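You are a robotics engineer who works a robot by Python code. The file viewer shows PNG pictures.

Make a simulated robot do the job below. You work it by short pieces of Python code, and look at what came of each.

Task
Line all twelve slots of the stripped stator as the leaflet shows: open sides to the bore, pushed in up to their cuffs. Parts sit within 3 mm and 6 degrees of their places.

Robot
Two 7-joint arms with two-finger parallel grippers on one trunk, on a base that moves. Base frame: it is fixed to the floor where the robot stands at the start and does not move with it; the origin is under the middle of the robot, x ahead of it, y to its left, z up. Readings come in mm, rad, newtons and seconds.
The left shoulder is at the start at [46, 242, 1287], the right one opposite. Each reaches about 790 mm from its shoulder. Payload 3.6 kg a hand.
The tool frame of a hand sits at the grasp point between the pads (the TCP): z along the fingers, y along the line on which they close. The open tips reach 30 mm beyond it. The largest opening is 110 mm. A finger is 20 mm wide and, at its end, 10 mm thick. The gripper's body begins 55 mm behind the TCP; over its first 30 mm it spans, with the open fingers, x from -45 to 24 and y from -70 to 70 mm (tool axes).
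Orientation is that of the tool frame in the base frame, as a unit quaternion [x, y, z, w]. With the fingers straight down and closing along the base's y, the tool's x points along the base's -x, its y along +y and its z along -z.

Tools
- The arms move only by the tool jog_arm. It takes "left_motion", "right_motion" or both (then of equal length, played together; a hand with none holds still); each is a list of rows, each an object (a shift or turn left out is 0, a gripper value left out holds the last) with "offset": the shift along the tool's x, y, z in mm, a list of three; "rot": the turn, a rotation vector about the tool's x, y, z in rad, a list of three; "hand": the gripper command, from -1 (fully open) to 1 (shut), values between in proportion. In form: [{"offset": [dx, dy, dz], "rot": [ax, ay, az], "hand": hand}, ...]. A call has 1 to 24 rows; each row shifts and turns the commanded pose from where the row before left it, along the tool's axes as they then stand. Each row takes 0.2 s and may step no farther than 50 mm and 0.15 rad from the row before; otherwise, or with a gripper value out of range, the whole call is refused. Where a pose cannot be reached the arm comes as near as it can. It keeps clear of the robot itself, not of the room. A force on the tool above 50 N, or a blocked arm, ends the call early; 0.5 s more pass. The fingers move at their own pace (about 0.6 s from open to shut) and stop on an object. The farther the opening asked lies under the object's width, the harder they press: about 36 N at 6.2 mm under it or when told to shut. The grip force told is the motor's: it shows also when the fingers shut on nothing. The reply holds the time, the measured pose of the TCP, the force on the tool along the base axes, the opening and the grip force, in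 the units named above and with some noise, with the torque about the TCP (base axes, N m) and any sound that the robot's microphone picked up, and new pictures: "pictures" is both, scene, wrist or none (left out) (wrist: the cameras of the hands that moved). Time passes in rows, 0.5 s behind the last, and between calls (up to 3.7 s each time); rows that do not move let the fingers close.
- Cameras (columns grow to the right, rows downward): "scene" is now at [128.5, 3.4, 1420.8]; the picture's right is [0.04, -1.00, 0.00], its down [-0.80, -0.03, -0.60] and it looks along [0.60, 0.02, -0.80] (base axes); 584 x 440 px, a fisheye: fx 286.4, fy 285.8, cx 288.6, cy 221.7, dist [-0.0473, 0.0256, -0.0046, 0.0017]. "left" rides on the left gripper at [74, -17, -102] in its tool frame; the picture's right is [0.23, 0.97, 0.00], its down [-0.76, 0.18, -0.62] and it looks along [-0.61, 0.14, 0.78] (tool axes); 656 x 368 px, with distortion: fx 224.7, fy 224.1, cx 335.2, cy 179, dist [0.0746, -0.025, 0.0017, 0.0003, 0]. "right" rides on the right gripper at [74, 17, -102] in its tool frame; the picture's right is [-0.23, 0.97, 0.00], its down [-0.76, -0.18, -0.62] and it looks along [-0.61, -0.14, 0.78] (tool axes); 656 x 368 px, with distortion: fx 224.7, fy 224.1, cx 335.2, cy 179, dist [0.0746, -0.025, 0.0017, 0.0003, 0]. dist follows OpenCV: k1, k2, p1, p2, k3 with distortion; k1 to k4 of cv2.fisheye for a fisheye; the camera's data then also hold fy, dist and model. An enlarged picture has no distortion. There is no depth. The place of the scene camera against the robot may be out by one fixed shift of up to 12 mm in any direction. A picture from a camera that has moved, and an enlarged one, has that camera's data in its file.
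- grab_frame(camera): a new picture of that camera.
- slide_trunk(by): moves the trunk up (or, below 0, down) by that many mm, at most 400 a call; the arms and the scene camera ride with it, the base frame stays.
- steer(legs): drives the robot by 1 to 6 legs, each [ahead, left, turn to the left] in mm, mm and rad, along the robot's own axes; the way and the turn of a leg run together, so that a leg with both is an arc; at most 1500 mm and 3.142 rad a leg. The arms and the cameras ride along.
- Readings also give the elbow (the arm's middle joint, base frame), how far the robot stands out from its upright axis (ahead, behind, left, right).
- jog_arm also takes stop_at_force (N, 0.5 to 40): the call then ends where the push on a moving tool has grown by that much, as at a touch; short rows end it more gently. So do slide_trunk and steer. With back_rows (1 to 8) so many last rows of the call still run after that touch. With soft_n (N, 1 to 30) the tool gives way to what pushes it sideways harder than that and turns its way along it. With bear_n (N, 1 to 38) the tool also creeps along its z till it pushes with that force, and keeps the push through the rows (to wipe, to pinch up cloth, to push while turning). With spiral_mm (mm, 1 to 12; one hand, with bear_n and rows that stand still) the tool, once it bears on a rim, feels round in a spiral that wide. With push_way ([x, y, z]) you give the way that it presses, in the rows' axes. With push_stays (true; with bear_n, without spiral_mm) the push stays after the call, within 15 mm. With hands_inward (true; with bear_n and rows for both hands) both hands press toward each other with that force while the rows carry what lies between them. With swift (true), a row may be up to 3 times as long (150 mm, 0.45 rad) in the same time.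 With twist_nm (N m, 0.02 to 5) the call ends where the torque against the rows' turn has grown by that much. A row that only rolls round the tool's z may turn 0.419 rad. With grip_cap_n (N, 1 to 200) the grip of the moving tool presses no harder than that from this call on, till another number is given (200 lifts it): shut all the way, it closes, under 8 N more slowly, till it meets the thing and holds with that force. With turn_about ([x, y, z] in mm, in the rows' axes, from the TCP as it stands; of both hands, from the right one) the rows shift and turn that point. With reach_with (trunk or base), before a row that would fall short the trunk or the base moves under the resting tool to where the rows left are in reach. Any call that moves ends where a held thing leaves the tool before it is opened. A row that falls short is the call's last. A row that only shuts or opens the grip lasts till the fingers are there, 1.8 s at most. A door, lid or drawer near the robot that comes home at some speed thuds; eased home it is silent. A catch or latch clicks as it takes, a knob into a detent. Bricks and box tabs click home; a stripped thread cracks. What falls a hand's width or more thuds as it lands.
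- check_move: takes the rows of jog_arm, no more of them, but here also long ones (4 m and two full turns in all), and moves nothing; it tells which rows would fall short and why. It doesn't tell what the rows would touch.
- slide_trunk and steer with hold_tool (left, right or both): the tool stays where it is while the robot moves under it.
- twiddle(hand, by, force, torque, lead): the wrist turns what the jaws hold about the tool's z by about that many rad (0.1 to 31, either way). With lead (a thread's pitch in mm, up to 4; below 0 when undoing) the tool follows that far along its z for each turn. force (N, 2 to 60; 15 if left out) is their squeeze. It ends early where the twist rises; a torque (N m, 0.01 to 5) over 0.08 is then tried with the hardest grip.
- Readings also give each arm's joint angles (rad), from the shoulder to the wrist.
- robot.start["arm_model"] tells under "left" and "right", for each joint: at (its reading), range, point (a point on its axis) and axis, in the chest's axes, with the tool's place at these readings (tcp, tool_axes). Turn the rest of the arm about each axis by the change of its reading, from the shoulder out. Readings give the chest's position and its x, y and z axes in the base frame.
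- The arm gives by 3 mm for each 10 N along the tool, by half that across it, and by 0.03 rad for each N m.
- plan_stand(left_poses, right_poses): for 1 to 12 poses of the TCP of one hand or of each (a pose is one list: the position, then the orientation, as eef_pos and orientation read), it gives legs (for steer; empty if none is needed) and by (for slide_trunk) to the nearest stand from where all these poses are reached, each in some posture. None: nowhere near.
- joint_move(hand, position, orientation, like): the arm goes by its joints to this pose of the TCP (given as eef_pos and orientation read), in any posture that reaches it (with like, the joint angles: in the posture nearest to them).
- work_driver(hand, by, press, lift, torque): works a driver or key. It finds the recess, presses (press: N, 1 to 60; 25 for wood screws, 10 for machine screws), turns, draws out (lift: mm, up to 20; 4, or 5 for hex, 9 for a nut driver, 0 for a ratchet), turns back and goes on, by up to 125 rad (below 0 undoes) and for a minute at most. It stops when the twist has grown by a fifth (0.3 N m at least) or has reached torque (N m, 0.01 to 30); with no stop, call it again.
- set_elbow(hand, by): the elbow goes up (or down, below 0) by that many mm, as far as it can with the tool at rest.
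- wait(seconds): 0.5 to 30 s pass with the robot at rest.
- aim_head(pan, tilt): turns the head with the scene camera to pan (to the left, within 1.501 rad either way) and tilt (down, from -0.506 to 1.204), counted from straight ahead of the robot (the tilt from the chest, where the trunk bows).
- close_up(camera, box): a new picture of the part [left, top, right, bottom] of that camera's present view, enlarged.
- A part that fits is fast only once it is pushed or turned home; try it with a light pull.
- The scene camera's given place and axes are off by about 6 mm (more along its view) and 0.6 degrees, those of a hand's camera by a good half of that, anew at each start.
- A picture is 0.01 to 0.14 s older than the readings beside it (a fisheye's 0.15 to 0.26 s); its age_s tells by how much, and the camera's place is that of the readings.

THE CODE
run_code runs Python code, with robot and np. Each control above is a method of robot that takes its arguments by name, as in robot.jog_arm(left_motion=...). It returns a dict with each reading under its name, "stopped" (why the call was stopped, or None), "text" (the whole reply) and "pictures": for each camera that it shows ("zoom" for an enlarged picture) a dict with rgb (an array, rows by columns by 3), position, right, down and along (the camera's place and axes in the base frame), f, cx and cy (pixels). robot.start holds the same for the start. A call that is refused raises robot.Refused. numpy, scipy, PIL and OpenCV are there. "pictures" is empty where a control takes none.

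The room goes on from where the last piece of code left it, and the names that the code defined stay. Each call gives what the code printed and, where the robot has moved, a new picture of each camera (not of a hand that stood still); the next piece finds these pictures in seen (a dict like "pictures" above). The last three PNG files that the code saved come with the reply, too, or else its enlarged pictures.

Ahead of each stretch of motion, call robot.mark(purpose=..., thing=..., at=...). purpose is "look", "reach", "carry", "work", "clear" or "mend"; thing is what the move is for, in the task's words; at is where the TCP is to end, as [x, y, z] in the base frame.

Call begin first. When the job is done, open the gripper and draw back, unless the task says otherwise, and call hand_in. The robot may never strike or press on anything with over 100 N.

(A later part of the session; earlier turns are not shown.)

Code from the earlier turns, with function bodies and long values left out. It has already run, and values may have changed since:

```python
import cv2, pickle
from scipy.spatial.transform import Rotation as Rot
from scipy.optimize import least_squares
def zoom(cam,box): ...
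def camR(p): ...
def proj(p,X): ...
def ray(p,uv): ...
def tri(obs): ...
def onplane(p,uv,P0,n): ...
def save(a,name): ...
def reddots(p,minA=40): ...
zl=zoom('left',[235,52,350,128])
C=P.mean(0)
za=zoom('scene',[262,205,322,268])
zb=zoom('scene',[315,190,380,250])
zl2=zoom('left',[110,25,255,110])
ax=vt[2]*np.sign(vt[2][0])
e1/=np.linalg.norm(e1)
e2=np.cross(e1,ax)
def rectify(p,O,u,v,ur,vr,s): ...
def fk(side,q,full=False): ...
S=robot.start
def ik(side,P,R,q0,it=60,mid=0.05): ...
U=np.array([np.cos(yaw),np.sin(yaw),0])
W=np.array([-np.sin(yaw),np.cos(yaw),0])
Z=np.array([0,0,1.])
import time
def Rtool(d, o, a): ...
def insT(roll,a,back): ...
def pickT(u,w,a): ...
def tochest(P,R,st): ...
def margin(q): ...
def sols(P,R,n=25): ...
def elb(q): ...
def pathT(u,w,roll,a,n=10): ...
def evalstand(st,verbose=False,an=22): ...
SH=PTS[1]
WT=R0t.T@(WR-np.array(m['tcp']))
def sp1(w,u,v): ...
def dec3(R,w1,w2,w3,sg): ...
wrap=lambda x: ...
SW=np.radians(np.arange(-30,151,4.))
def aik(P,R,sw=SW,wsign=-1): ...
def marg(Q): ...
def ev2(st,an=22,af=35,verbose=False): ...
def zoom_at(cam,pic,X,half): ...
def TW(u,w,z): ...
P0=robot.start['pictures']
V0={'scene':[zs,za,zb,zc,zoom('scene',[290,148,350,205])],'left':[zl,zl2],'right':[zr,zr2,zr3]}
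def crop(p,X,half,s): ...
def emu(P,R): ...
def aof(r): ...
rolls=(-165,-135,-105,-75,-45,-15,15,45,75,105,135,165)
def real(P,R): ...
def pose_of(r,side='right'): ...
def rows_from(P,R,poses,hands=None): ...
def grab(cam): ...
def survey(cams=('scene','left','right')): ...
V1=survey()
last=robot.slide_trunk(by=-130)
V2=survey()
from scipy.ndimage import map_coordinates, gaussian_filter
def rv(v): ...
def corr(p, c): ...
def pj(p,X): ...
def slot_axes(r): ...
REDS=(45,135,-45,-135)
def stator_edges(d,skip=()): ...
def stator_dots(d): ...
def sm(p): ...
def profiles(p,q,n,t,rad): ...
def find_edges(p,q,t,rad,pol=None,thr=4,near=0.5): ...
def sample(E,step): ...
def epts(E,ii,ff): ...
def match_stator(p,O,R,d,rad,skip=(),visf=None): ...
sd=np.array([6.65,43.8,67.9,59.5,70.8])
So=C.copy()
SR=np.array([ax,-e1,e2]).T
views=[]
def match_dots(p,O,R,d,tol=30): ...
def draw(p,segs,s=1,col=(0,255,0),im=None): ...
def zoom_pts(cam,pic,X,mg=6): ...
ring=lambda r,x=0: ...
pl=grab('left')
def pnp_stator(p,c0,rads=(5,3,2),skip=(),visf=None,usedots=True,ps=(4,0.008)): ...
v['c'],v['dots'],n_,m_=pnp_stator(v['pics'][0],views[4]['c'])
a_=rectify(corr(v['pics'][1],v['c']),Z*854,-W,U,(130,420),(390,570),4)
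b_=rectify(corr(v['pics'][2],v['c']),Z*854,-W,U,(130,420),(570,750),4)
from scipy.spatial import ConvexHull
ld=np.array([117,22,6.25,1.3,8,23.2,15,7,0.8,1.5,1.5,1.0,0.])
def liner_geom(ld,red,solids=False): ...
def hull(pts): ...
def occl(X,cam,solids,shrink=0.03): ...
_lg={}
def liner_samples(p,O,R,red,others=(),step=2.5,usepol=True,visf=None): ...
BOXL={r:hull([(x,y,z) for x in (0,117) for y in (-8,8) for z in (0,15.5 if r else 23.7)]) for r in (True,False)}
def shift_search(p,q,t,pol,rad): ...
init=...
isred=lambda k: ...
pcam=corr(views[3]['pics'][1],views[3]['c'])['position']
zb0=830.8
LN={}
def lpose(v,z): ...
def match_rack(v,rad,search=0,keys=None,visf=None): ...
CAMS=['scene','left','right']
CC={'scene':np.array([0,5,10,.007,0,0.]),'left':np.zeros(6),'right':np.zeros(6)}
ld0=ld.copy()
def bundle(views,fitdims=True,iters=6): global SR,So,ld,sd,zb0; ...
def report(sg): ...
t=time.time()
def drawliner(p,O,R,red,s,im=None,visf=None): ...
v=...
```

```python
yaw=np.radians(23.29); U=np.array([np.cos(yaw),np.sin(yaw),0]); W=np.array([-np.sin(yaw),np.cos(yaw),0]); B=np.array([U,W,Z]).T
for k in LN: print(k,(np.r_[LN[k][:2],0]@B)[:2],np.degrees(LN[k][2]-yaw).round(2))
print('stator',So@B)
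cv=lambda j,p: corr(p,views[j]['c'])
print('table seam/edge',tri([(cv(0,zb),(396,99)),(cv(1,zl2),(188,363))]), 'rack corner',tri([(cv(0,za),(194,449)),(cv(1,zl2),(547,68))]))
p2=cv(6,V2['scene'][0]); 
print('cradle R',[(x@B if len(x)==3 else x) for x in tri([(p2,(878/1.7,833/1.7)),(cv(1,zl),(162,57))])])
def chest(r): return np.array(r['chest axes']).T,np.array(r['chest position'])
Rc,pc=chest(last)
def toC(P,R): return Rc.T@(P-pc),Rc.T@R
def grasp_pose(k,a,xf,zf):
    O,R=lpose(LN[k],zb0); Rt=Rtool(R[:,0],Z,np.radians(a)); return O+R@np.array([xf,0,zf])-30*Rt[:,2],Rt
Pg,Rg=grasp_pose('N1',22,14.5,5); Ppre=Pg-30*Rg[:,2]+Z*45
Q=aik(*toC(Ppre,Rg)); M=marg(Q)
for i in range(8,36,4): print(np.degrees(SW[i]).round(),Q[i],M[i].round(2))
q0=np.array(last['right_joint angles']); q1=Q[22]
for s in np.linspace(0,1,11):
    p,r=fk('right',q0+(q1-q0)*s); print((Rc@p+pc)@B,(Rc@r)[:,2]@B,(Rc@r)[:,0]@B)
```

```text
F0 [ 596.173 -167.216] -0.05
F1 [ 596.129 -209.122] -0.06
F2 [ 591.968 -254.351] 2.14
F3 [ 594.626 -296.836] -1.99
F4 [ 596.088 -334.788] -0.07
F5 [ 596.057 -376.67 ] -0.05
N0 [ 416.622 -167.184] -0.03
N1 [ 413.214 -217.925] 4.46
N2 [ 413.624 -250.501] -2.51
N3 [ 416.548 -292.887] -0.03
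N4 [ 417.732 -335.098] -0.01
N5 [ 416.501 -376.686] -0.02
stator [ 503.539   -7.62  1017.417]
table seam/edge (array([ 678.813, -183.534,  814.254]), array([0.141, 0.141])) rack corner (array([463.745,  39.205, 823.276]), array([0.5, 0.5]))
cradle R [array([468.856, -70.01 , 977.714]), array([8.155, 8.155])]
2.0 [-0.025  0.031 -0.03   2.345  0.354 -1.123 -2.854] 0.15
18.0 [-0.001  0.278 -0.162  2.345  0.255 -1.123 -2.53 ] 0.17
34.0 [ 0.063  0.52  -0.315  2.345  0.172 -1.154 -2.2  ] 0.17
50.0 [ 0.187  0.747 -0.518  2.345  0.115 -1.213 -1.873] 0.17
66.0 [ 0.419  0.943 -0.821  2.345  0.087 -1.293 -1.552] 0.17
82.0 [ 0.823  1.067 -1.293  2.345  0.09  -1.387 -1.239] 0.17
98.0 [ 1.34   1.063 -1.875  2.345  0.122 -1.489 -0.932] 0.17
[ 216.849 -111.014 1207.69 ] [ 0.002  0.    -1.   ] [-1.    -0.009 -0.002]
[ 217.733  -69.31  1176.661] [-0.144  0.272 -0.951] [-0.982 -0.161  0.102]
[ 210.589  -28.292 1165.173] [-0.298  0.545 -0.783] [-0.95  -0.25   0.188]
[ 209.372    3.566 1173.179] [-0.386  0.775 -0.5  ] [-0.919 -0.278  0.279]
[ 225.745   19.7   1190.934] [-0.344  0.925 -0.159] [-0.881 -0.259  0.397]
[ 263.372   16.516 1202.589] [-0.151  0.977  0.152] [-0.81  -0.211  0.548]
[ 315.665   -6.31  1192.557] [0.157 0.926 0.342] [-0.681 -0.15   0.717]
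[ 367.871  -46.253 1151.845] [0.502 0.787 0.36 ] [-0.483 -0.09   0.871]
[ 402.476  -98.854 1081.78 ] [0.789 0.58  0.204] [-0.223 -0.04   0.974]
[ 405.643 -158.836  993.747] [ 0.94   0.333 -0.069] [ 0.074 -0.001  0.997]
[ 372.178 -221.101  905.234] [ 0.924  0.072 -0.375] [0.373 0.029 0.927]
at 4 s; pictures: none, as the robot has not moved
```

```python
def slot_pose(r,gap=None):
    # liner pose when home (gap None) or with its tip `gap` mm before the face
    y,o=slot_axes(r); red=r in REDS; H=ld[6] if red else ld[5]; ro=sd[3] if red else sd[2]
    rb=(ro+sd[1])/2+H/2; x=-ld[1] if gap is None else -ld[0]-gap
    return So+SR@(np.array([x,0,0])-o*rb),SR@np.array([[1,0,0],y,o]).T
def grip_rel(a,xf,zf):
    Rt=Rtool(np.array([1.,0,0]),Z,np.radians(a)); return np.array([xf,0,zf])-30*Rt[:,2],Rt   # tool in liner frame
def comp(A,Bq): return A[0]+A[1]@Bq[0],A[1]@Bq[1]
def inv(A): return -A[1].T@A[0],A[1].T
def ss(s): s=np.clip(s,0,1); return s*s*(3-2*s)
def bez(c,s):
    c=np.array(c,float)
    while len(c)>1: c=c[:-1]*(1-s)+c[1:]*s
    return c[0]
def carry_fn(L0,r,rollturn,G,gap=12,swing=0):
    # liner pose path from rack pose L0 to before slot r
    L1=slot_pose(r,gap); g=np.array([15,0,8.]); p0=L0[0]+L0[1]@g; p1=L1[0]+L1[1]@g
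    far=p0@U>520
    dR=Rot.from_matrix(L0[1].T@L1[1]@rv([-np.radians(rollturn),0,0])).as_rotvec()
    if far: c=[p0,p0+Z*90,TW(p1@U+20,p0@W,p0[2]+110),p1-W*110-Z*40-U*10,p1]
    else: c=[p0,p0+Z*70,(p0+p1)/2-U*5,p1-W*70-Z*30-U*12,p1]
    def f(s):
        k=ss((s-0.1)/0.9); R=rv(Z*swing*np.sin(np.pi*k))@L0[1]@rv(dR*ss((s-0.15)/0.85))@rv([np.radians(rollturn)*ss((s-0.15)/0.85),0,0])
        return comp((bez(c,s)-R@g,R),G)
    return f
def feas(poses,du=0):
    Qs=np.array([aik(*toC(P+U*du,R)) for P,R in poses]); M=marg(Qs); best=M[0].copy()
    for i in range(1,len(poses)):
        dq=np.nan_to_num(np.abs(Qs[i][:,None]-Qs[i-1][None]).max(-1),nan=9); best=np.minimum(M[i],np.where(dq<0.45,best[None],-1).max(1))
    return best.max(),np.nanmax(Qs[...,3]),np.nanmin(Qs[...,3])
plan=[('N1',-45,-45,22),('N4',-135,-135,22),('N4',-135,225,22),('F1',45,45,45),('F4',135,135,45),('N0',-15,-15,22),('N2',-75,-75,22),('F0',15,15,35),('F2',75,75,35),('N3',-105,-105,22),('N5',-165,-165,22),('N5',-165,195,22),('F3',105,105,35),('F5',165,165,35)]
for k,r,rt,a in plan:
    G=grip_rel(a,14,6); f=carry_fn(lpose(LN[k],zb0),r,rt,G); poses=[f(s) for s in np.linspace(0,1,30)]+[comp(slot_pose(r,g),G) for g in (-20,-50,-90)]
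    print(k,rt,np.round(feas(poses),2),np.round(feas(poses,45),2))
```

```text
N1 -45 [0.15 2.37 1.78] [0.29 2.22 1.6 ]
N4 -135 [0.14 2.37 1.81] [0.3  2.22 1.63]
N4 225 [0.13 2.39 1.81] [0.27 2.25 1.63]
F1 45 [0.28 2.24 1.32] [0.45 2.06 1.02]
F4 135 [0.21 2.3  1.27] [0.37 2.14 0.96]
N0 -15 [0.19 2.32 1.82] [0.34 2.18 1.64]
N2 -75 [0.16 2.36 1.79] [0.31 2.21 1.62]
F0 15 [0.24 2.27 1.37] [0.4  2.11 1.09]
F2 75 [0.15 2.36 1.42] [0.32 2.2  1.16]
N3 -105 [0.14 2.37 1.8 ] [0.29 2.22 1.63]
N5 -165 [0.11 2.38 1.85] [0.12 2.22 1.68]
N5 195 [0.08 2.43 1.85] [0.23 2.28 1.68]
F3 105 [0.13 2.38 1.4 ] [0.29 2.22 1.12]
F5 165 [0.16 2.35 1.29] [0.32 2.2  1.  ]
at 4 s; pictures: none, as the robot has not moved
```

```python
Pl,Rl=pose_of(last,'left')
print(robot.check_move(left_motion=rows_from(Pl,Rl,[(Pl+U*15*i,Rl) for i in (1,2,3)]))['text'])
pl2=dict(pl); pl2['position']=pl['position']-U*45
im=cv2.resize(pl['rgb'],None,fx=2,fy=2)
for r in rolls:
    O,R=slot_pose(r,8); X=O+R@[ld[0],0,10]
    for p,col in ((pl,(255,255,0)),(pl2,(255,0,255))):
        q=proj(p,X)[0]*2; cv2.circle(im,(int(q[0]),int(q[1])),4,col,-1)
save(im,'o1.png')
```

```text
every row is in reach
at 4 s; pictures: scene, o1.png
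```

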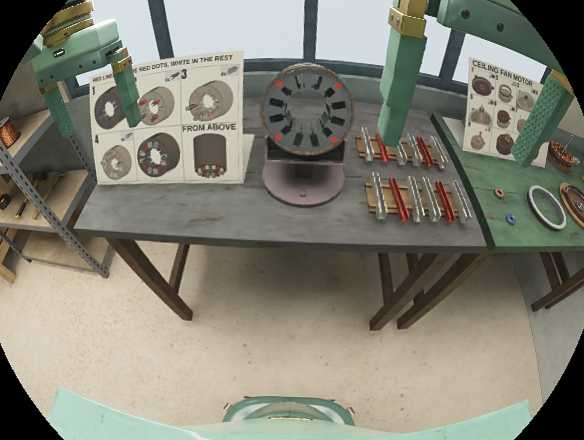

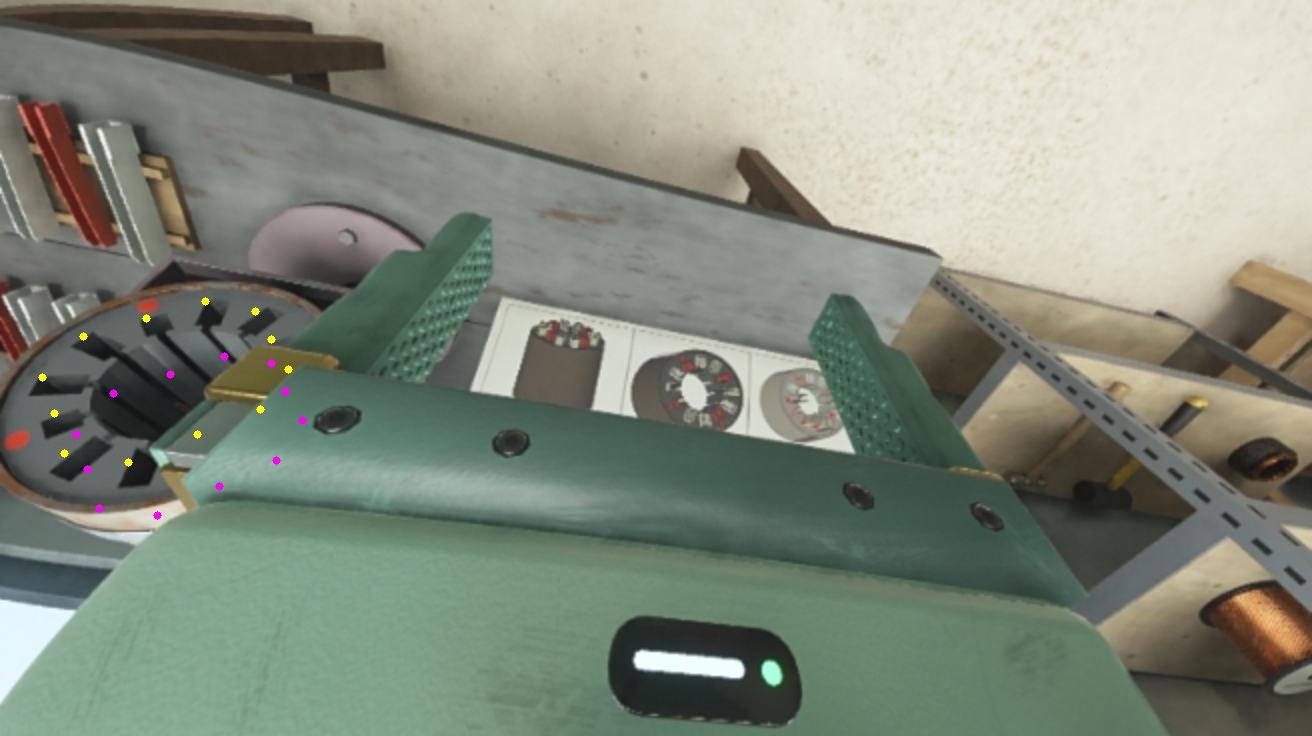

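```python
robot.mark(purpose='reach',thing='first red liner',at=[float(x) for x in Ppre])
last=robot.steer(legs=[[-45,0,0]],hold_tool='left'); print(last['stopped'],last['robot x, y, heading'],last['left_eef_pos'])
Rc,pc=chest(last)
Q=aik(*toC(Ppre,Rg)); q1=Q[23]; print(q1)
q0=np.array(last['right_joint angles'])
for s in np.linspace(0.5,1,6):
    p,r=fk('right',q0+(q1-q0)*s); print((Rc@p+pc)@B)
last=robot.joint_move(hand='right',position=[float(x) for x in Ppre],orientation=[float(x) for x in Rot.from_matrix(Rg).as_quat()],like=[float(x) for x in q1]); print(last['text']); print(Ppre,Rot.from_matrix(Rg).as_quat())
```

```text
None [-141.6, -63.7, 0.419] [198.5, 370.4, 1149.8]
[ 0.496  0.858 -0.782  2.212  0.151 -1.221 -1.667]
[ 241.509   17.323 1207.832]
[ 297.108   -4.081 1197.311]
[ 352.912  -43.313 1156.619]
[ 391.943  -96.15  1086.409]
[ 400.327 -157.226  997.056]
[ 372.211 -221.099  905.184]
clock: 10.3
left_eef_pos: [197.8, 369.4, 1150.0]
left_orientation: [-0.207, 0.977, -0.01, -0.041]
left_force: [-0.2, -0.4, 0.0]
left_wrist_torque: [-0.03, 0.04, 0.0]
left_width: 110.1
left_gripper_force: 0.0
left_joint angles: [2.513, 0.728, -2.1, 1.606, 2.852, -2.026, 1.41]
left_elbow: [-69.2, 438.5, 1317.1]
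right_eef_pos: [429.3, -54.7, 905.4]
right_orientation: [0.804, 0.199, 0.544, -0.134]
right_force: [-0.5, -0.1, 0.2]
right_wrist_torque: [-0.03, 0.0, 0.01]
right_width: 110.2
right_gripper_force: 0.0
right_joint angles: [0.51, 0.864, -0.796, 2.21, 0.15, -1.22, -1.656]
right_elbow: [203.6, -418.7, 957.7]
trunk travel left (down, up): [-272.0, 491.0]
robot x, y, heading: [-141.5, -63.7, 0.419]
stands out: [562.0, 306.0, 508.0, 540.0]
chest position: [-85.0, -36.9, 1159.3]
chest axes: [[0.9005, 0.3986, -0.1741], [-0.4047, 0.9144, 0.0], [0.1592, 0.0705, 0.9847]]
head pan, tilt: [0.04, 0.929]
[429.308 -55.942 905.235] [ 0.805  0.199  0.543 -0.134]
at 10 s; pictures: scene, right
```

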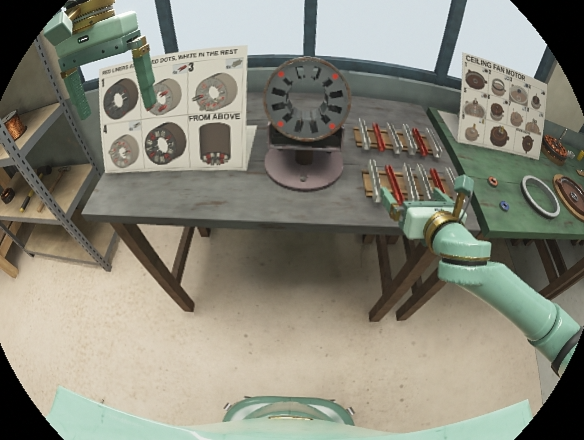

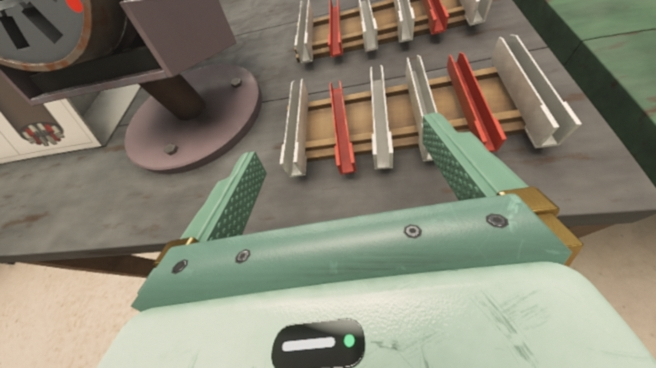

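```python
for i in range(4):
    r=robot.grab_frame(camera='right'); p=r['pictures']['right']; print(p['position'],p['along']*1000,[k for k in r])
pr=grab('right')
def rackpts(keys): return np.vstack([lpose(LN[k],zb0)[0]+np.array([[0,0,0],[116,0,0],[0,0,23],[116,0,23]])@lpose(LN[k],zb0)[1].T for k in keys])
v={'cam':'right','k':3,'st':False,'pics':[zoom_pts('right',pr,rackpts(ks)) for ks in (['N0','N3'],['N4','N5'],['F0','F5'])],'c':CC['right'].copy(),'dots':[],'ms':None}
views.append(v)
ps=grab('scene'); v2={'cam':'scene','k':3,'pics':[zoom_pts('scene',ps,ring(80)@SR.T+So,2),zoom_pts('scene',ps,rackpts(['F0','F5']))],'c':views[6]['c'].copy()}
v2['c'],v2['dots'],_,_=pnp_stator(v2['pics'][0],v2['c']); views.append(v2)
pl=grab('left'); v3={'cam':'left','k':3,'pics':[zoom_pts('left',pl,ring(75)@SR.T+So),zoom_pts('left',pl,rackpts(['N0','N2']))],'c':views[7]['c'].copy()}
v3['c'],v3['dots'],_,_=pnp_stator(v3['pics'][0],v3['c']); views.append(v3)
for w_ in views[6:9]: w_['sig']=(1.2,0.002)
for search,rad in ((16,2.5),(4,2),(0,1.5)):
    for w_ in (v,v2,v3):
        if w_.get('st',True): w_['ms']=match_stator(corr(w_['pics'][0],w_['c']),So,SR,sd,2)
        w_['ml']=match_rack(w_,rad,search)
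    meds,sg=bundle(views,iters=5 if search>5 else 2); print(meds,[len(v['ml']) for v in views])
report(sg)
for w_ in views: print(w_['cam'],w_['k'],(w_['c']-CC[w_['cam']])*[1,1,1,1e3,1e3,1e3])
Pn,Rn=pose_of(last)
fz=[zoom('right',[175,140,300,250]),zoom('right',[400,105,520,205])]
def finger_segs(wd):
    E=[]
    for s in (1,-1):
        y=s*wd/2
        E+=[[(10,y,-40),(10,y,30)],[(-10,y,-40),(-10,y,30)],[(10,y,30),(-10,y,30)],[(10,y,30),(10,y+10*s,30)],[(10,y+10*s,30),(10,y+10*s,10)]]
    return np.array(E,float)
save(np.vstack([draw(corr(z,v['c']),finger_segs(110)@Rn.T+Pn,1.7,(255,0,0)) for z in fz]),'o1.png')
```

```text
[ 376.4 -103.7 1011.2] [ 377.5  357.5 -854.3] ['stopped', 'text', 'taken', 'pictures']
[ 376.4 -103.7 1011.2] [ 377.5  357.5 -854.3] ['stopped', 'text', 'taken', 'pictures']
[ 376.4 -103.7 1011.2] [ 377.5  357.5 -854.3] ['stopped', 'text', 'taken', 'pictures']
[ 376.4 -103.7 1011.2] [ 377.5  357.5 -854.3] ['stopped', 'text', 'taken', 'pictures']
[0.13  0.148 0.195 0.153 0.105 0.243 0.092 0.093 0.212 0.123 0.087 0.073] [27, 11, 22, 24, 10, 19, 23, 5, 17, 17, 11, 3]
[0.129 0.147 0.194 0.153 0.105 0.243 0.093 0.093 0.211 0.122 0.085 0.072] [27, 11, 22, 24, 10, 19, 23, 5, 17, 17, 11, 3]
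[0.129 0.148 0.194 0.153 0.105 0.244 0.093 0.094 0.211 0.12  0.085 0.073] [27, 11, 22, 24, 10, 19, 23, 5, 17, 17, 11, 3]
So [ 465.586  191.987 1018.349] [1.016 0.744 1.394 0.001 0.    0.001] ypr [23.223 20.041  0.034] sd [ 6.644 43.958 67.71  59.729 70.309]
ld [115.604  21.988   6.341   1.323   8.034  22.952  14.979   7.281   0.862   2.786   1.032   1.523  -0.117] zb 833.8392428682396 1.5366321448304094
scene [0.705 1.061 9.664] [-2.383  0.701  1.226]
left [-0.616 -0.002 -0.634] [ 0.891  0.29  -0.955]
right [-2.059 -0.302 -1.545] [3.096 2.815 2.506]
scene 0 [-1.25   0.589 -0.358  0.001 -0.035 -0.082]
left 0 [-0.093  1.159 -0.036  1.13  -0.616 -0.347]
right 0 [-0.477 -0.713 -0.541  0.779 -0.294 -0.55 ]
scene 1 [-0.393  2.032 -1.282  1.932 -0.057 -0.77 ]
left 1 [ 0.341 -0.768 -1.626 -0.948 -1.403  0.306]
right 1 [-0.356  0.306  0.1   -0.384  1.033 -0.416]
scene 2 [ 0.114 -1.308  2.604 -2.136  0.112  0.187]
left 2 [-0.309  0.581 -0.986 -0.294  0.086  1.673]
right 2 [ 0.471  0.286 -0.233  0.122 -0.073  0.003]
right 3 [-0.02   0.009  0.055  0.064  0.009  0.397]
scene 3 [ 0.269 -0.222 -0.118  0.002  0.009  0.191]
left 3 [-0.014 -0.169  0.434  0.084  0.501 -0.468]
at 10 s; pictures: o1.png
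```

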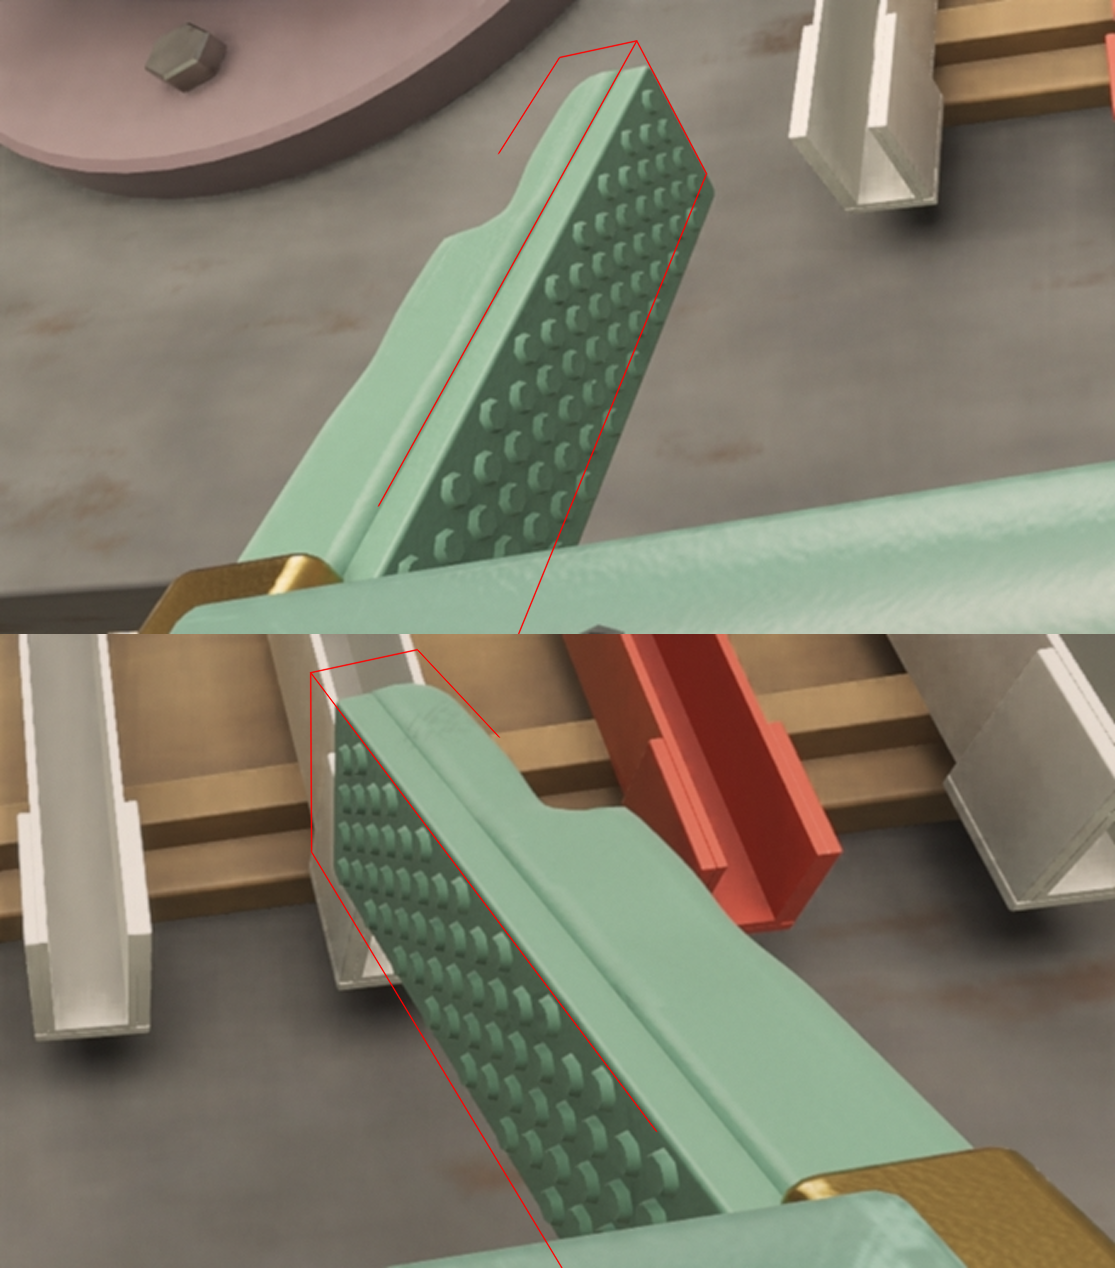

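```python
def orth(R): u_,s_,v_=np.linalg.svd(R); return u_@v_
MT=[]
def addmount(r,p):
    P,R=pose_of(r); MT.append((R.T@(p['position']-P),R.T@orth(camR(p))))
addmount(S,P0['right']); addmount(last,pr); print(MT)
Mp=np.array([74,17,-102.]); MR=orth(sum(m_[1] for m_ in MT))
def tool_from_cam(p):
    R=orth(camR(p))@MR.T; return p['position']-R@Mp,R
Pn,Rn=tool_from_cam(pr); print(Pn)
un=lambda x,y:np.array([(x+.5)/1.7-.5,(y+.5)/1.7-.5])
fo=[(0,-1,1,un(648,66),un(385,575)),(0,-1,-1,un(714,192),un(579,545)),(1,1,1,un(337,67),un(721,576)),(1,1,-1,un(335,244),un(560,602))]
Pf,Rf=Pn.copy(),Rn.copy()
def rfing(c,g):
    out=[]
    for i,sy,sx,a,b in fo:
        p=corr(fz[i],c); q=pj(p,np.array([[sx*g[1],sy*g[0],g[2]],[sx*g[1],sy*g[0],-30]])@Rf.T+Pf); t=q[1]-q[0]; t/=np.linalg.norm(t)
        out+=list(q[0]-a)+[t[0]*(b-q[0])[1]-t[1]*(b-q[0])[0]]
    return np.array(out)
for sr in (0.01,0.001):
  for sz in (0.1,5):
    o=least_squares(lambda x:np.r_[rfing(x[:6],x[6:]),(x[:3]-CC['right'][:3])/3,(x[3:6]-CC['right'][3:])/sr,(x[6:]-[55,10,30])/[0.5,0.5,sz]],np.r_[CC['right'],55,10,30]); print(o.x*[1,1,1,1e3,1e3,1e3,1,1,1],o.fun[:12].round(1))
```

```text
[(array([  74.601,   16.8  , -100.551]), array([[-0.226, -0.762, -0.607],
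       [ 0.974, -0.178, -0.14 ],
       [-0.001, -0.623,  0.782]])), (array([  72.267,   18.827, -104.001]), array([[-0.226, -0.762, -0.606],
       [ 0.974, -0.176, -0.141],
       [ 0.001, -0.623,  0.782]]))]
[427.932 -57.389 904.576]
[-2.46  -1.412 -0.851  0.696  6.351  1.013 55.127  9.641 29.999] [-0.1 -0.2 -0.3  0.4  0.7  0.2  0.3  1.1  0.7  0.2 -1.8 -1.4]
[-2.458 -0.817 -1.489  0.608  6.361  1.024 55.074  9.633 28.987] [-0.1 -0.2 -0.3  0.4  0.7  0.2  0.3  1.1  0.7  0.3 -1.8 -1.4]
[-1.981 -1.129 -0.891  2.812  3.138  2.099 55.125  9.625 29.999] [ 0.4  0.5 -0.7  0.9  1.2  0.1 -0.1  0.8  0.7  0.3 -2.1 -1.2]
[-1.979 -0.629 -1.419  2.803  3.138  2.101 55.08   9.617 29.163] [ 0.4  0.5 -0.7  0.9  1.2  0.1 -0.1  0.8  0.7  0.3 -2.1 -1.2]
at 10 s; pictures: none, as the robot has not moved
```

```python
MR=orth(np.array([[-0.226,-0.762,-0.6065],[0.974,-0.177,-0.1405],[0,-0.623,0.782]]))
hand_of=lambda w: float(np.clip(1-w/55,-1,1))
def now():
    global pr
    pr=grab('right'); return tool_from_cam(pr)
def resample(f,vmax=35,wmax=0.13,ease=(2,3),N=200):
    S_=np.linspace(0,1,N); ps=[f(s) for s in S_]
    c=np.r_[0,np.cumsum([max(np.linalg.norm(ps[i+1][0]-ps[i][0])/vmax,Rot.from_matrix(ps[i][1].T@ps[i+1][1]).magnitude()/wmax,1e-9) for i in range(N-1)])]
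    n=1
    while True:
        w=np.array([min(1,(i+1)/(ease[0]+1),(n-i)/(ease[1]+1)) for i in range(n)])
        if w.sum()>=c[-1]: break
        n+=1
    return [f(s) for s in np.interp(np.cumsum(w)/w.sum()*c[-1],c,S_)]
def slerp(R0,R1,s): return R0@rv(Rot.from_matrix(R0.T@R1).as_rotvec()*s)
def curve(A,Bp,mids=()): return lambda s:(bez([A[0],*mids,Bp[0]],s),slerp(A[1],Bp[1],ss(s/0.8) if mids else s))
LOG=[]
def brief(r):
    return f"t={r['clock']} stop={r['stopped']} F={np.array(r['right_force'])} w={r['right_width']} g={r['right_gripper_force']} q={r['right_joint angles']}"
KNOWN=('clock','left_','right_','trunk','robot x','stands','chest','head')
def go(A,poses,hands=None,**kw):
    global last
    rows=rows_from(*A,poses,hands)
    last=robot.jog_arm(right_motion=rows,**kw); T=now(); Pm,Rm=pose_of(last); Pt,Rt=poses[-1]
    LOG.append((A,poses[-1],T,(Pm,Rm),last['right_joint angles']))
    print(brief(last)); ex=[l for l in last['text'].split('\n') if not l.startswith(KNOWN)]
    if ex: print('   ',ex)
    print('   err',((T[0]-Pt)@B).round(1),(Rot.from_matrix(T[1]@Rt.T).as_rotvec()@B*1000).round(1),'read-cam',((Pm-T[0])@B).round(1),(Rot.from_matrix(Rm@T[1].T).as_rotvec()@B*1000).round(1))
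    return T
fl=lambda v:[float(x) for x in v]
T=now(); Gp=grasp_pose('N1',22,15,5.5)
poses=resample(curve(T,Gp,[T[0]-Z*25,Gp[0]-Gp[1][:,2]*15+Z*5]),vmax=20)
print(len(poses),robot.check_move(right_motion=rows_from(*T,poses))['text'])
robot.mark(purpose='reach',thing='red liner',at=fl(Gp[0]))
T=go(T,poses,[hand_of(23)]*len(poses))
z=zoom('right',[270,60,420,200])
```

```text
6 every row is in reach
t=11.8 stop=None F=[ 0.6 -0.8  0. ] w=23.2 g=0.0 q=[0.529, 0.78, -0.855, 1.983, 0.007, -1.045, -1.658]
    ["right joints allow a turn about the tool's z of: [2.793, -2.618]"]
   err [ 1.6 -0.1  0. ] [-1.2  5.4  1.5] read-cam [0.5 1.9 2.7] [-0.9  1.1  0.5]
at 12 s; pictures: scene, right, 130_zoom.png
```

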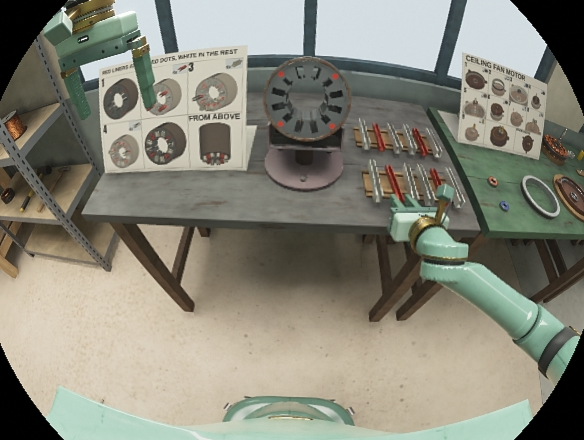

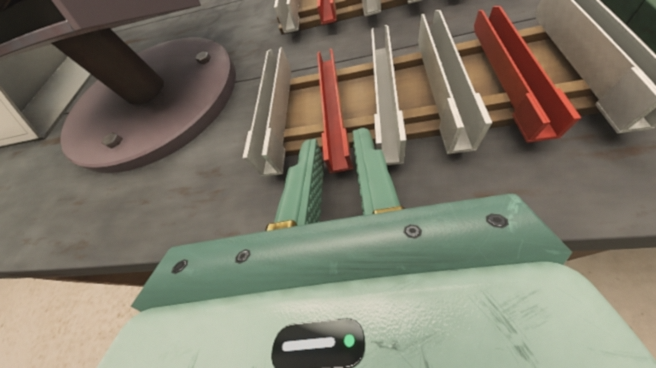

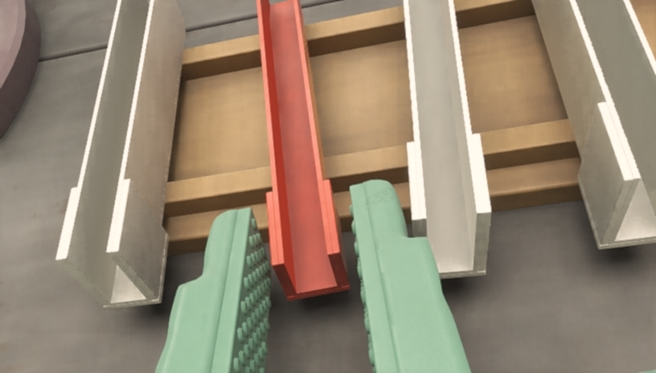

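```python
def box(x,y,z): return hull([(a,b,c) for a in x for b in y for c in z])
def hand_vis(T,wd,own=True):
    sol=[box((-45 if not own else -25,25),(-74,74),(-135,-54))]
    for s in (1,-1): sol+=[box((-10.7,10.7),(s*(wd/2-0.8),s*(wd/2+10.7)),(5,30.7)),box((-13,13),(s*(wd/2-0.8),s*(wd/2+16)),(-55,10))]
    if not own: sol+=[box((20,100),(-35,70),(-135,-85)),box((-50,50),(-50,50),(-240,-130))]
    return lambda p,X: ~occl((X-T[0])@T[1],T[1].T@(p['position']-T[0]),sol)
def fit_liner(obs,L,red,search=10,prior=(3,0.05),rads=(3,2,1.5),usepol=False,others=()):
    # obs: list of (corrected picture, visf)
    O0,R0=L; g=np.array([15,0,8.]); x=np.zeros(6)
    def pose(x):
        R=R0@rv(x[3:]); return O0+R0@(g+x[:3])-R@g,R
    E=liner_geom(ld,red)[0]; pr_=np.r_[np.ones(3)*prior[0],np.ones(3)*prior[1]]
    for it,rad in enumerate(rads):
        ms=[]
        for p,vf in obs:
            sm(p); ii,ff,q,t,pol=liner_samples(p,*pose(x),red,others,usepol=usepol,visf=vf)
            if len(ii)<20: continue
            if it==0 and search: q=q+shift_search(p,q,t,pol,search)[0]
            e,n,ok,b=find_edges(p,q,t,rad,pol,thr=3,near=1.0); ms.append((p,epts(E,ii[ok],ff[ok]),e[ok],n[ok],len(ii)))
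        def f(x):
            O,R=pose(x); return np.concatenate([((pj(p,X@R.T+O)-e)*n).sum(1) for p,X,e,n,_ in ms]+[x/pr_*0.5])
        o=least_squares(f,x,x_scale=[1,1,1,.01,.01,.01],loss='soft_l1',f_scale=0.5); x=o.x
        o=least_squares(f,x,x_scale=[1,1,1,.01,.01,.01],loss='cauchy',f_scale=0.5); x=o.x
    info=[];a=0
    for m_ in ms: r=o.fun[a:a+len(m_[1])]; a+=len(r); info.append((int((np.abs(r)<0.7).sum()),m_[4]))
    return pose(x),info
def rel_str(A,Bp,pt=(0,0,0)):
    O,R=comp(inv(A),Bp); return f"d={(O+R@np.array(pt,float)-pt).round(2)} rot(deg)={np.degrees(Rot.from_matrix(R).as_rotvec()).round(2)}"
def grip_str(L,T):
    O,R=comp(inv(L),T); e=Rot.from_matrix(R@Rtool(np.array([1.,0,0]),Z,0).T).as_euler('xyz',degrees=True); return f"fingertip in liner {(O+30*R[:,2]).round(2)} rpy {e.round(2)}"
def lpts(L,x=(0,116)): return np.array([[a,b,c] for a in x for b in (-8,8) for c in (-1.5,23)])@L[1].T+L[0]
v={'cam':'right','k':4,'st':False,'pics':[zoom_pts('right',pr,rackpts(ks)) for ks in (['N0','N2'],['N3','N5'])],'c':CC['right'].copy(),'dots':[],'ms':None}
views.append(v)
for search,rad in ((10,2.5),(0,1.5)):
    v['ml']=match_rack(v,rad,search,visf=hand_vis(T,23)); meds,sg=bundle(views,iters=3)
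report(sg); print((v['c']-CC['right'])*[1,1,1,1e3,1e3,1e3])
L=lpose(LN['N1'],zb0); print(grip_str(L,T))
robot.mark(purpose='reach',thing='red liner',at=fl(T[0]))
T=go(T,[T],[1],grip_cap_n=25)
z=corr(zoom_pts('right',pr,lpts(L)),v['c']); L2,info=fit_liner([(z,hand_vis(T,16))],L,True); print(info,rel_str(L,L2),grip_str(L2,T))
save(drawliner(z,*L2,True,2,visf=hand_vis(T,16)),'o1.png')
```

```text
So [ 466.354  192.924 1017.577] [0.965 0.672 1.355 0.    0.    0.001] ypr [23.233 20.043  0.039] sd [ 6.66  44.063 67.872 59.871 70.477]
ld [115.874  22.046   6.354   1.322   8.053  23.017  15.021   7.31    0.864   2.793   1.044   1.523  -0.122] zb 832.6187550010325 1.4611949893850855
scene [0.233 1.124 9.708] [-2.387  0.532  1.147]
left [ 0.313  0.506 -0.155] [ 0.906  0.422 -1.033]
right [-1.773 -0.08  -1.526] [2.799 3.011 2.654]
[ 0.131  0.399 -0.974 -0.531  0.339  0.426]
fingertip in liner [15.63 -0.22  6.59] rpy [-0.05 22.31  0.05]
t=12.9 stop=None F=[ 0.2  0.7 -0.4] w=15.5 g=21.8 q=[0.525, 0.778, -0.853, 1.983, -0.007, -1.04, -1.653]
    ["right joints allow a turn about the tool's z of: [2.793, -2.618]"]
   err [-0.4  0.8  1. ] [ 0.2 -4.   1.2] read-cam [0.8 1.2 1.6] [-0.6 -2.3  0.4]
[(146, 150)] d=[-0.06  0.61  1.8 ] rot(deg)=[ 0.42 -0.25  0.09] fingertip in liner [15.42  0.02  5.8 ] rpy [-0.51 22.33 -0.15]
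at 13 s; pictures: scene, right, o1.png
```

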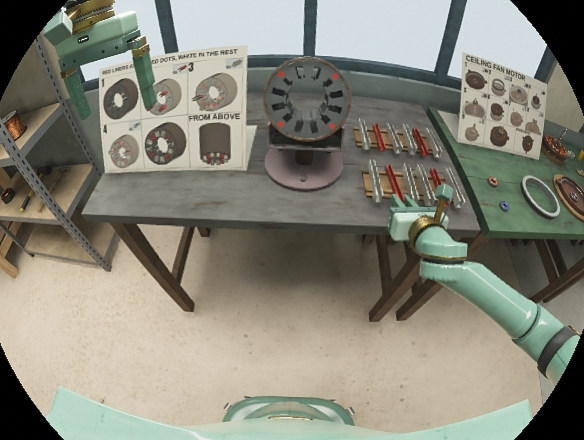

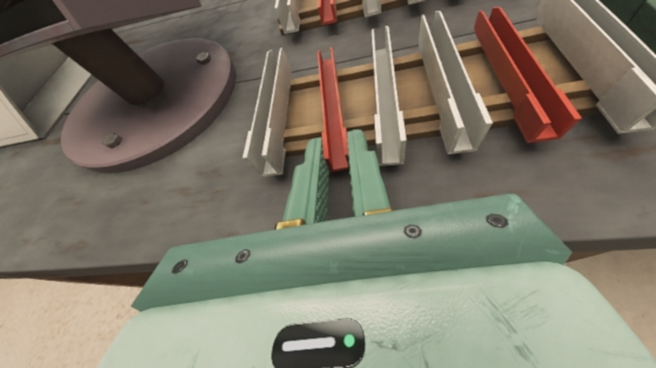

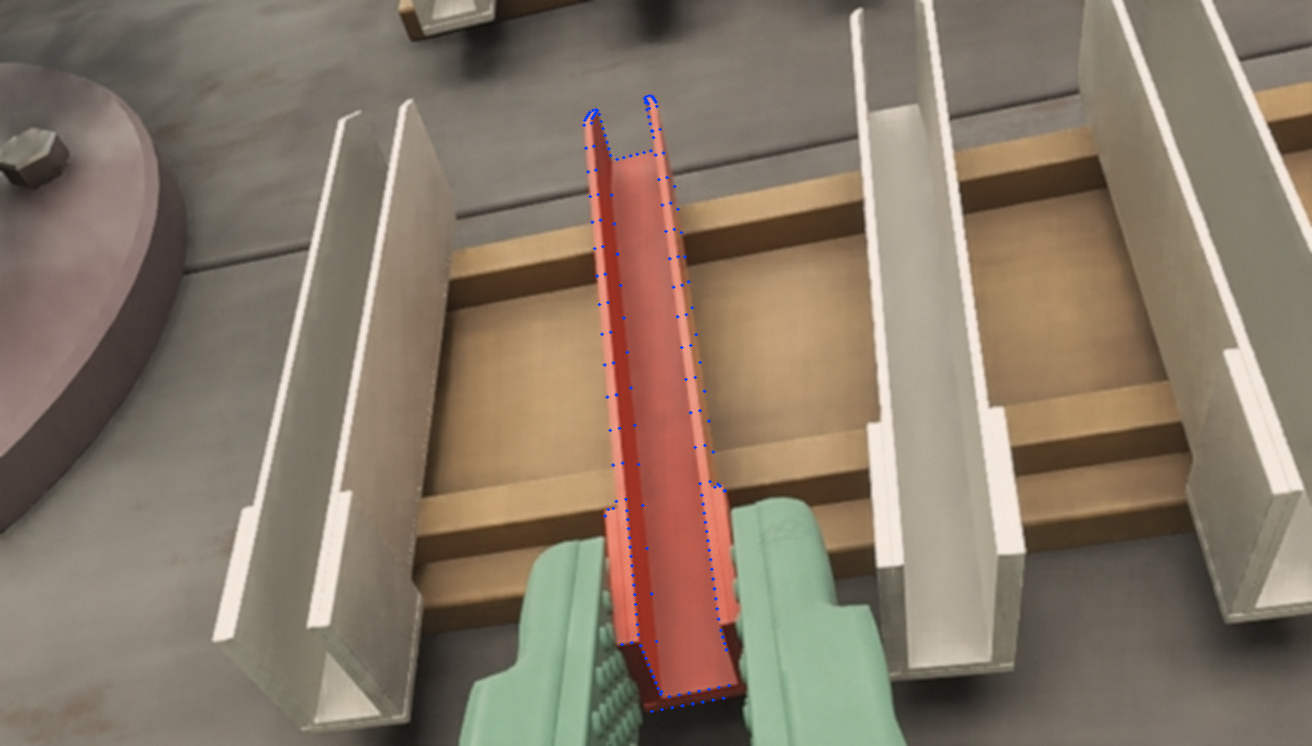

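```python
def pnp_rack(pics,keys,c0,visf=None,search=10):
    v={'st':False,'pics':pics,'c':np.array(c0,float),'keys':keys}
    for se,rad in ((search,2.5),(0,1.5)):
        ml=match_rack(v,rad,se,visf=visf); D_=[]
        for pi,k,ii,ff,e,n in ml:
            O,R=lpose(LN[k],zb0); D_.append((pi,epts(liner_geom(ld,isred(k))[0],ii,ff)@R.T+O,e,n))
        f=lambda c: np.concatenate([((pj(corr(pics[pi],c),X)-e)*n).sum(1) for pi,X,e,n in D_]+[(c-c0)[:3]/3,(c-c0)[3:]/0.006])
        o=least_squares(f,v['c'],x_scale=[1,1,1,.002,.002,.002],loss='soft_l1',f_scale=0.5); v['c']=o.x
    return v['c'],np.median(np.abs(o.fun)).round(2),len(o.fun)
z0=zoom_pts('right',pr,lpts(L)); z1=zoom_pts('right',pr,rackpts(['N3','N5']))
c,md,n_=pnp_rack([z0,z1],['N0','N2','N3','N4','N5'],CC['right'],hand_vis(T,16)); print((c-CC['right'])*[1,1,1,1e3,1e3,1e3],md,n_)
L2,info=fit_liner([(corr(z0,c),hand_vis(T,16))],L,True); print(info,rel_str(L,L2),rel_str(L,L2,(116,0,7)))
def tool_from_true(p):
    # tool pose from a corrected right-hand picture
    R=orth(camR(p))@rv(CC['right'][3:]).T; P=p['position']-R@CC['right'][:3]; Rt=R@MR.T; return P-Rt@Mp,Rt
Tt=tool_from_true(corr(z0,c)); print(grip_str(L2,Tt)); G=comp(inv(L2),Tt)
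# clearance model
def hand_pts(wd):
    P=[(x,s*(wd/2+y),z) for s in (1,-1) for x in (-10,10) for y,z in ((0,30),(10,30),(15,10),(15,-20))]
    P+=[(x,y,z) for x in (-45,24) for y in (-72,-36,0,36,72) for z in (-55,-85,-125)]
    P+=[(x,y,z) for x,z in ((60,-105),(90,-85),(105,-110)) for y in (-35,17,70)]
    P+=[(50*np.cos(t),50*np.sin(t),z) for t in np.arange(0,6.28,0.785) for z in (-150,-200,-235)]
    return np.array(P,float)
def clear_of(X,keys):
    s=(X-So)@SR; r=np.hypot(s[:,1],s[:,2]); out={}
    def sdf(*d): d=np.array(d); return np.linalg.norm(np.maximum(d,0),axis=0)+np.minimum(d.max(0),0)
    out['stator']=sdf(r-86,-s[:,0],s[:,0]-130).min()
    out['cradle']=sdf(np.abs(s[:,1])-90,5-s[:,0],s[:,0]-130,s[:,2],-115-s[:,2]).min()
    t=X@B; out['table']=sdf(t[:,2]-819,365-t[:,0]).min(); m_=1e3
    for k in keys:
        O,R=lpose(LN[k],zb0); l=(X-O)@R; m_=min(m_,sdf(-l[:,0],l[:,0]-116,np.abs(l[:,1])-8,l[:,2]-(15 if isred(k) else 23)).min())
    out['liners']=m_; return out
def path_clear(poses,wd,keys,G=None):
    res={}
    for i,Tq in enumerate(poses):
        X=hand_pts(wd)@Tq[1].T+Tq[0]
        if G is not None: X=np.vstack([X,lpts(comp(Tq,inv(G)),(0,30,60,90,116))])
        for k,d in clear_of(X,keys).items():
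            if k not in res or d<res[k][0]: res[k]=(round(float(d),1),i)
    return res
onrack=[k for k in LN if k!='N1']
L0=comp(T,inv(G)); f=carry_fn(L0,-45,-45,G,gap=9); poses=resample(f,vmax=38,ease=(3,3))
print(len(poses),path_clear([f(s) for s in np.linspace(0,1,60)],16,onrack,G),robot.check_move(right_motion=rows_from(*T,poses+[comp(slot_pose(-45),G)]))['text'])
```

```text
[1.003 0.411 0.117 0.104 0.681 0.571] 0.13 728
[(147, 154)] d=[ 0.59 -0.15  0.54] rot(deg)=[ 0.35 -0.33  0.07] d=[ 0.55 -0.06  1.21] rot(deg)=[ 0.35 -0.33  0.07]
fingertip in liner [14.4  -0.22  6.53] rpy [-0.46 22.42 -0.15]
12 {'stator': (0.6, 47), 'cradle': (-3.0, 41), 'table': (12.0, 0), 'liners': (2.8, 0)} every row is in reach
at 13 s; pictures: scene, 138_zoom.png, 139_zoom.png
```

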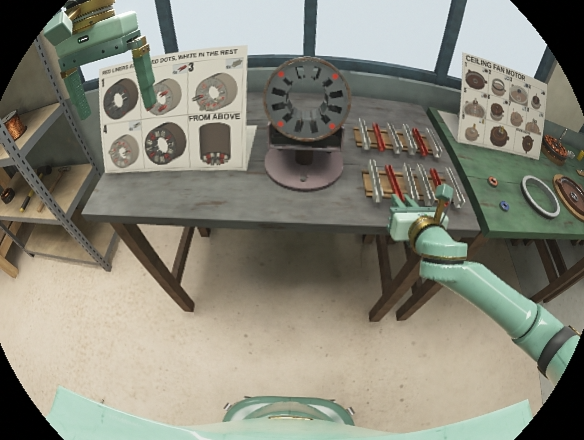

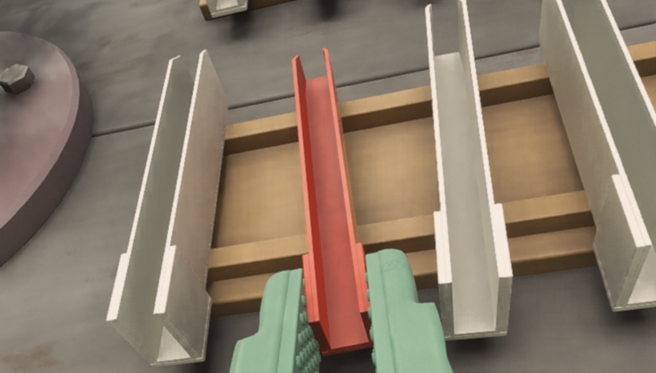

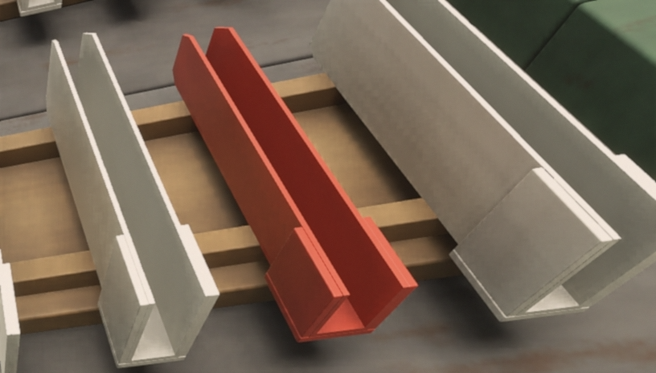

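```python
from scipy.special import comb
placed=[]
def sdf(*d): d=np.array(d); return np.sqrt((np.maximum(d,0)**2).sum(0))+np.minimum(d.max(0),0)
def dist_all(X,keys,pl_):
    s=(X-So)@SR; r=np.hypot(s[...,1],s[...,2])
    d=np.minimum(sdf(r-86,-2-s[...,0],s[...,0]-130),sdf(np.abs(s[...,1])-82,-3-s[...,0],s[...,0]-130,s[...,2]+40,-112-s[...,2]))
    for r_ in pl_:
        O,R=slot_pose(r_); l=(X-O)@R; d=np.minimum(d,sdf(-l[...,0],l[...,0]-116,np.abs(l[...,1])-8,l[...,2]-(15 if r_ in REDS else 23),-1.5-l[...,2]))
    t=X@B; d2=sdf(t[...,2]-819,365-t[...,0])
    for u0 in (430,610): d2=np.minimum(d2,sdf(t[...,2]-833,u0-t[...,0],t[...,0]-u0-95,t[...,1]+143))
    for k in keys:
        O,R=lpose(LN[k],zb0); l=(X-O)@R; d2=np.minimum(d2,sdf(-l[...,0],l[...,0]-116,np.abs(l[...,1])-8,l[...,2]-(15 if isred(k) else 23)))
    return d,d2
def plan_path(T0,T1,rollturn,Gd,wd,keys,pl_,hold=False,d0=None,d1=None,tr=(0.12,0.95),clr=20,verbose=True):
    # Gd: tool pose in (virtual) liner frame; roll about the liner's axis by rollturn degrees
    L0=comp(T0,inv(Gd)); L1=comp(T1,inv(Gd)); g=np.array([15,0,8.]); p0=L0[0]+L0[1]@g; p1=L1[0]+L1[1]@g; rt=np.radians(rollturn)
    dR=Rot.from_matrix(L0[1].T@L1[1]@rv([-rt,0,0])).as_rotvec(); assert np.linalg.norm(dR)<1.2
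    Xl=hand_pts(wd)@Gd[1].T+Gd[0]
    if hold: Xl=np.vstack([Xl,lpts((np.zeros(3),np.eye(3)),(0,30,60,90,103,116))])
    Wl=Gd[1]@WT+Gd[0]; shp=Rc@SH+pc
    def curves(x,s):
        c=np.array([p0,p0+d0*x[0],x[2:5],x[5:8],p1+d1*x[1],p1]); Bz=np.array([comb(5,i)*s**i*(1-s)**(5-i) for i in range(6)]).T
        k=ss((s-tr[0])/(tr[1]-tr[0]))
        R=(Rot.from_rotvec(np.outer(x[8]/200*np.sin(np.pi*k),Z))*Rot.from_matrix(L0[1])*Rot.from_rotvec(np.outer(k,dR))*Rot.from_rotvec(np.outer(k*rt,[1,0,0]))).as_matrix()
        return Bz@c,R
    s=np.linspace(0,1,45)
    def parts(x):
        P,R=curves(x,s); X=np.einsum('nij,kj->nki',R,Xl-g)+P[:,None]; d,d2=dist_all(X,keys,pl_); w=R@(Wl-g)+P
        return P,d.min(1),d2.min(1),np.linalg.norm(w-shp,axis=1)
    def cost(x):
        P,d,d2,dw=parts(x); a0=np.linalg.norm(P-p0,axis=1); a1=np.linalg.norm(P-p1,axis=1); out=[]
        for dd in (d,d2):
            need=np.minimum(clr,np.minimum(dd[0]+0.45*np.maximum(a0-22,0),dd[-1]+0.45*np.maximum(a1-22,0))); out.append(3*np.maximum(need-dd,0))
        return np.concatenate(out+[0.3*np.maximum(305-dw,0),np.diff(P,axis=0).ravel()*0.5,np.diff(P,2,axis=0).ravel()*3,[x[8]*0.25]])
    x0=np.r_[45,45,p0+d0*60+(p1-p0)*0.3,p1+d1*60+(p0-p1)*0.3,0]
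    o=least_squares(cost,x0,bounds=([25,25]+[-np.inf]*7,[150,150]+[np.inf]*7),max_nfev=40); x=o.x
    P,d,d2,dw=parts(x)
    if verbose: print('path len',np.linalg.norm(np.diff(P,axis=0),axis=1).sum().round(),'straight',np.linalg.norm(p1-p0).round(),'swing',(x[8]/200).round(2),'wrist',dw.min().round(),dw.max().round(),'\n stator',d[::3].round(),d.min().round(1),'\n rack',d2[::3].round(),d2.min().round(1))
    def f(s_):
        P,R=curves(x,np.array([s_])); return comp((P[0]-R[0]@g,R[0]),Gd)
    return f
t=time.time()
f=plan_path(T,comp(slot_pose(-45,10),G),-45,G,16,onrack,placed,hold=True,d0=Z,d1=-SR[:,0]); poses=resample(f,vmax=38,ease=(3,3))
print(time.time()-t,len(poses),robot.check_move(right_motion=rows_from(*T,poses+[comp(slot_pose(-45),G)]))['text'])
for p_ in poses: print((p_[0]@B).round())
```

```text
path len 279.0 straight 252.0 swing -0.05 wrist 303.0 385.0 
 stator [115. 108.  99.  88.  77.  65.  54.  42.  30.  21.  21.  23.  23.  19.  12.] 6.9 
 rack [ -1.   9.  13.  23.  37.  49.  62.  74.  87. 101. 115. 130. 144. 155. 157.] -0.7
0.9566483497619629 12 every row is in reach
[ 401. -217.  861.]
[ 397. -210.  877.]
[ 389. -195.  899.]
[ 374. -174.  925.]
[ 361. -154.  949.]
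[ 350. -137.  969.]
[ 343. -119.  987.]
[ 339. -100. 1005.]
[ 340.  -78. 1021.]
[ 347.  -55. 1033.]
[ 356.  -41. 1038.]
[ 364.  -36. 1038.]
at 13 s; pictures: scene
```

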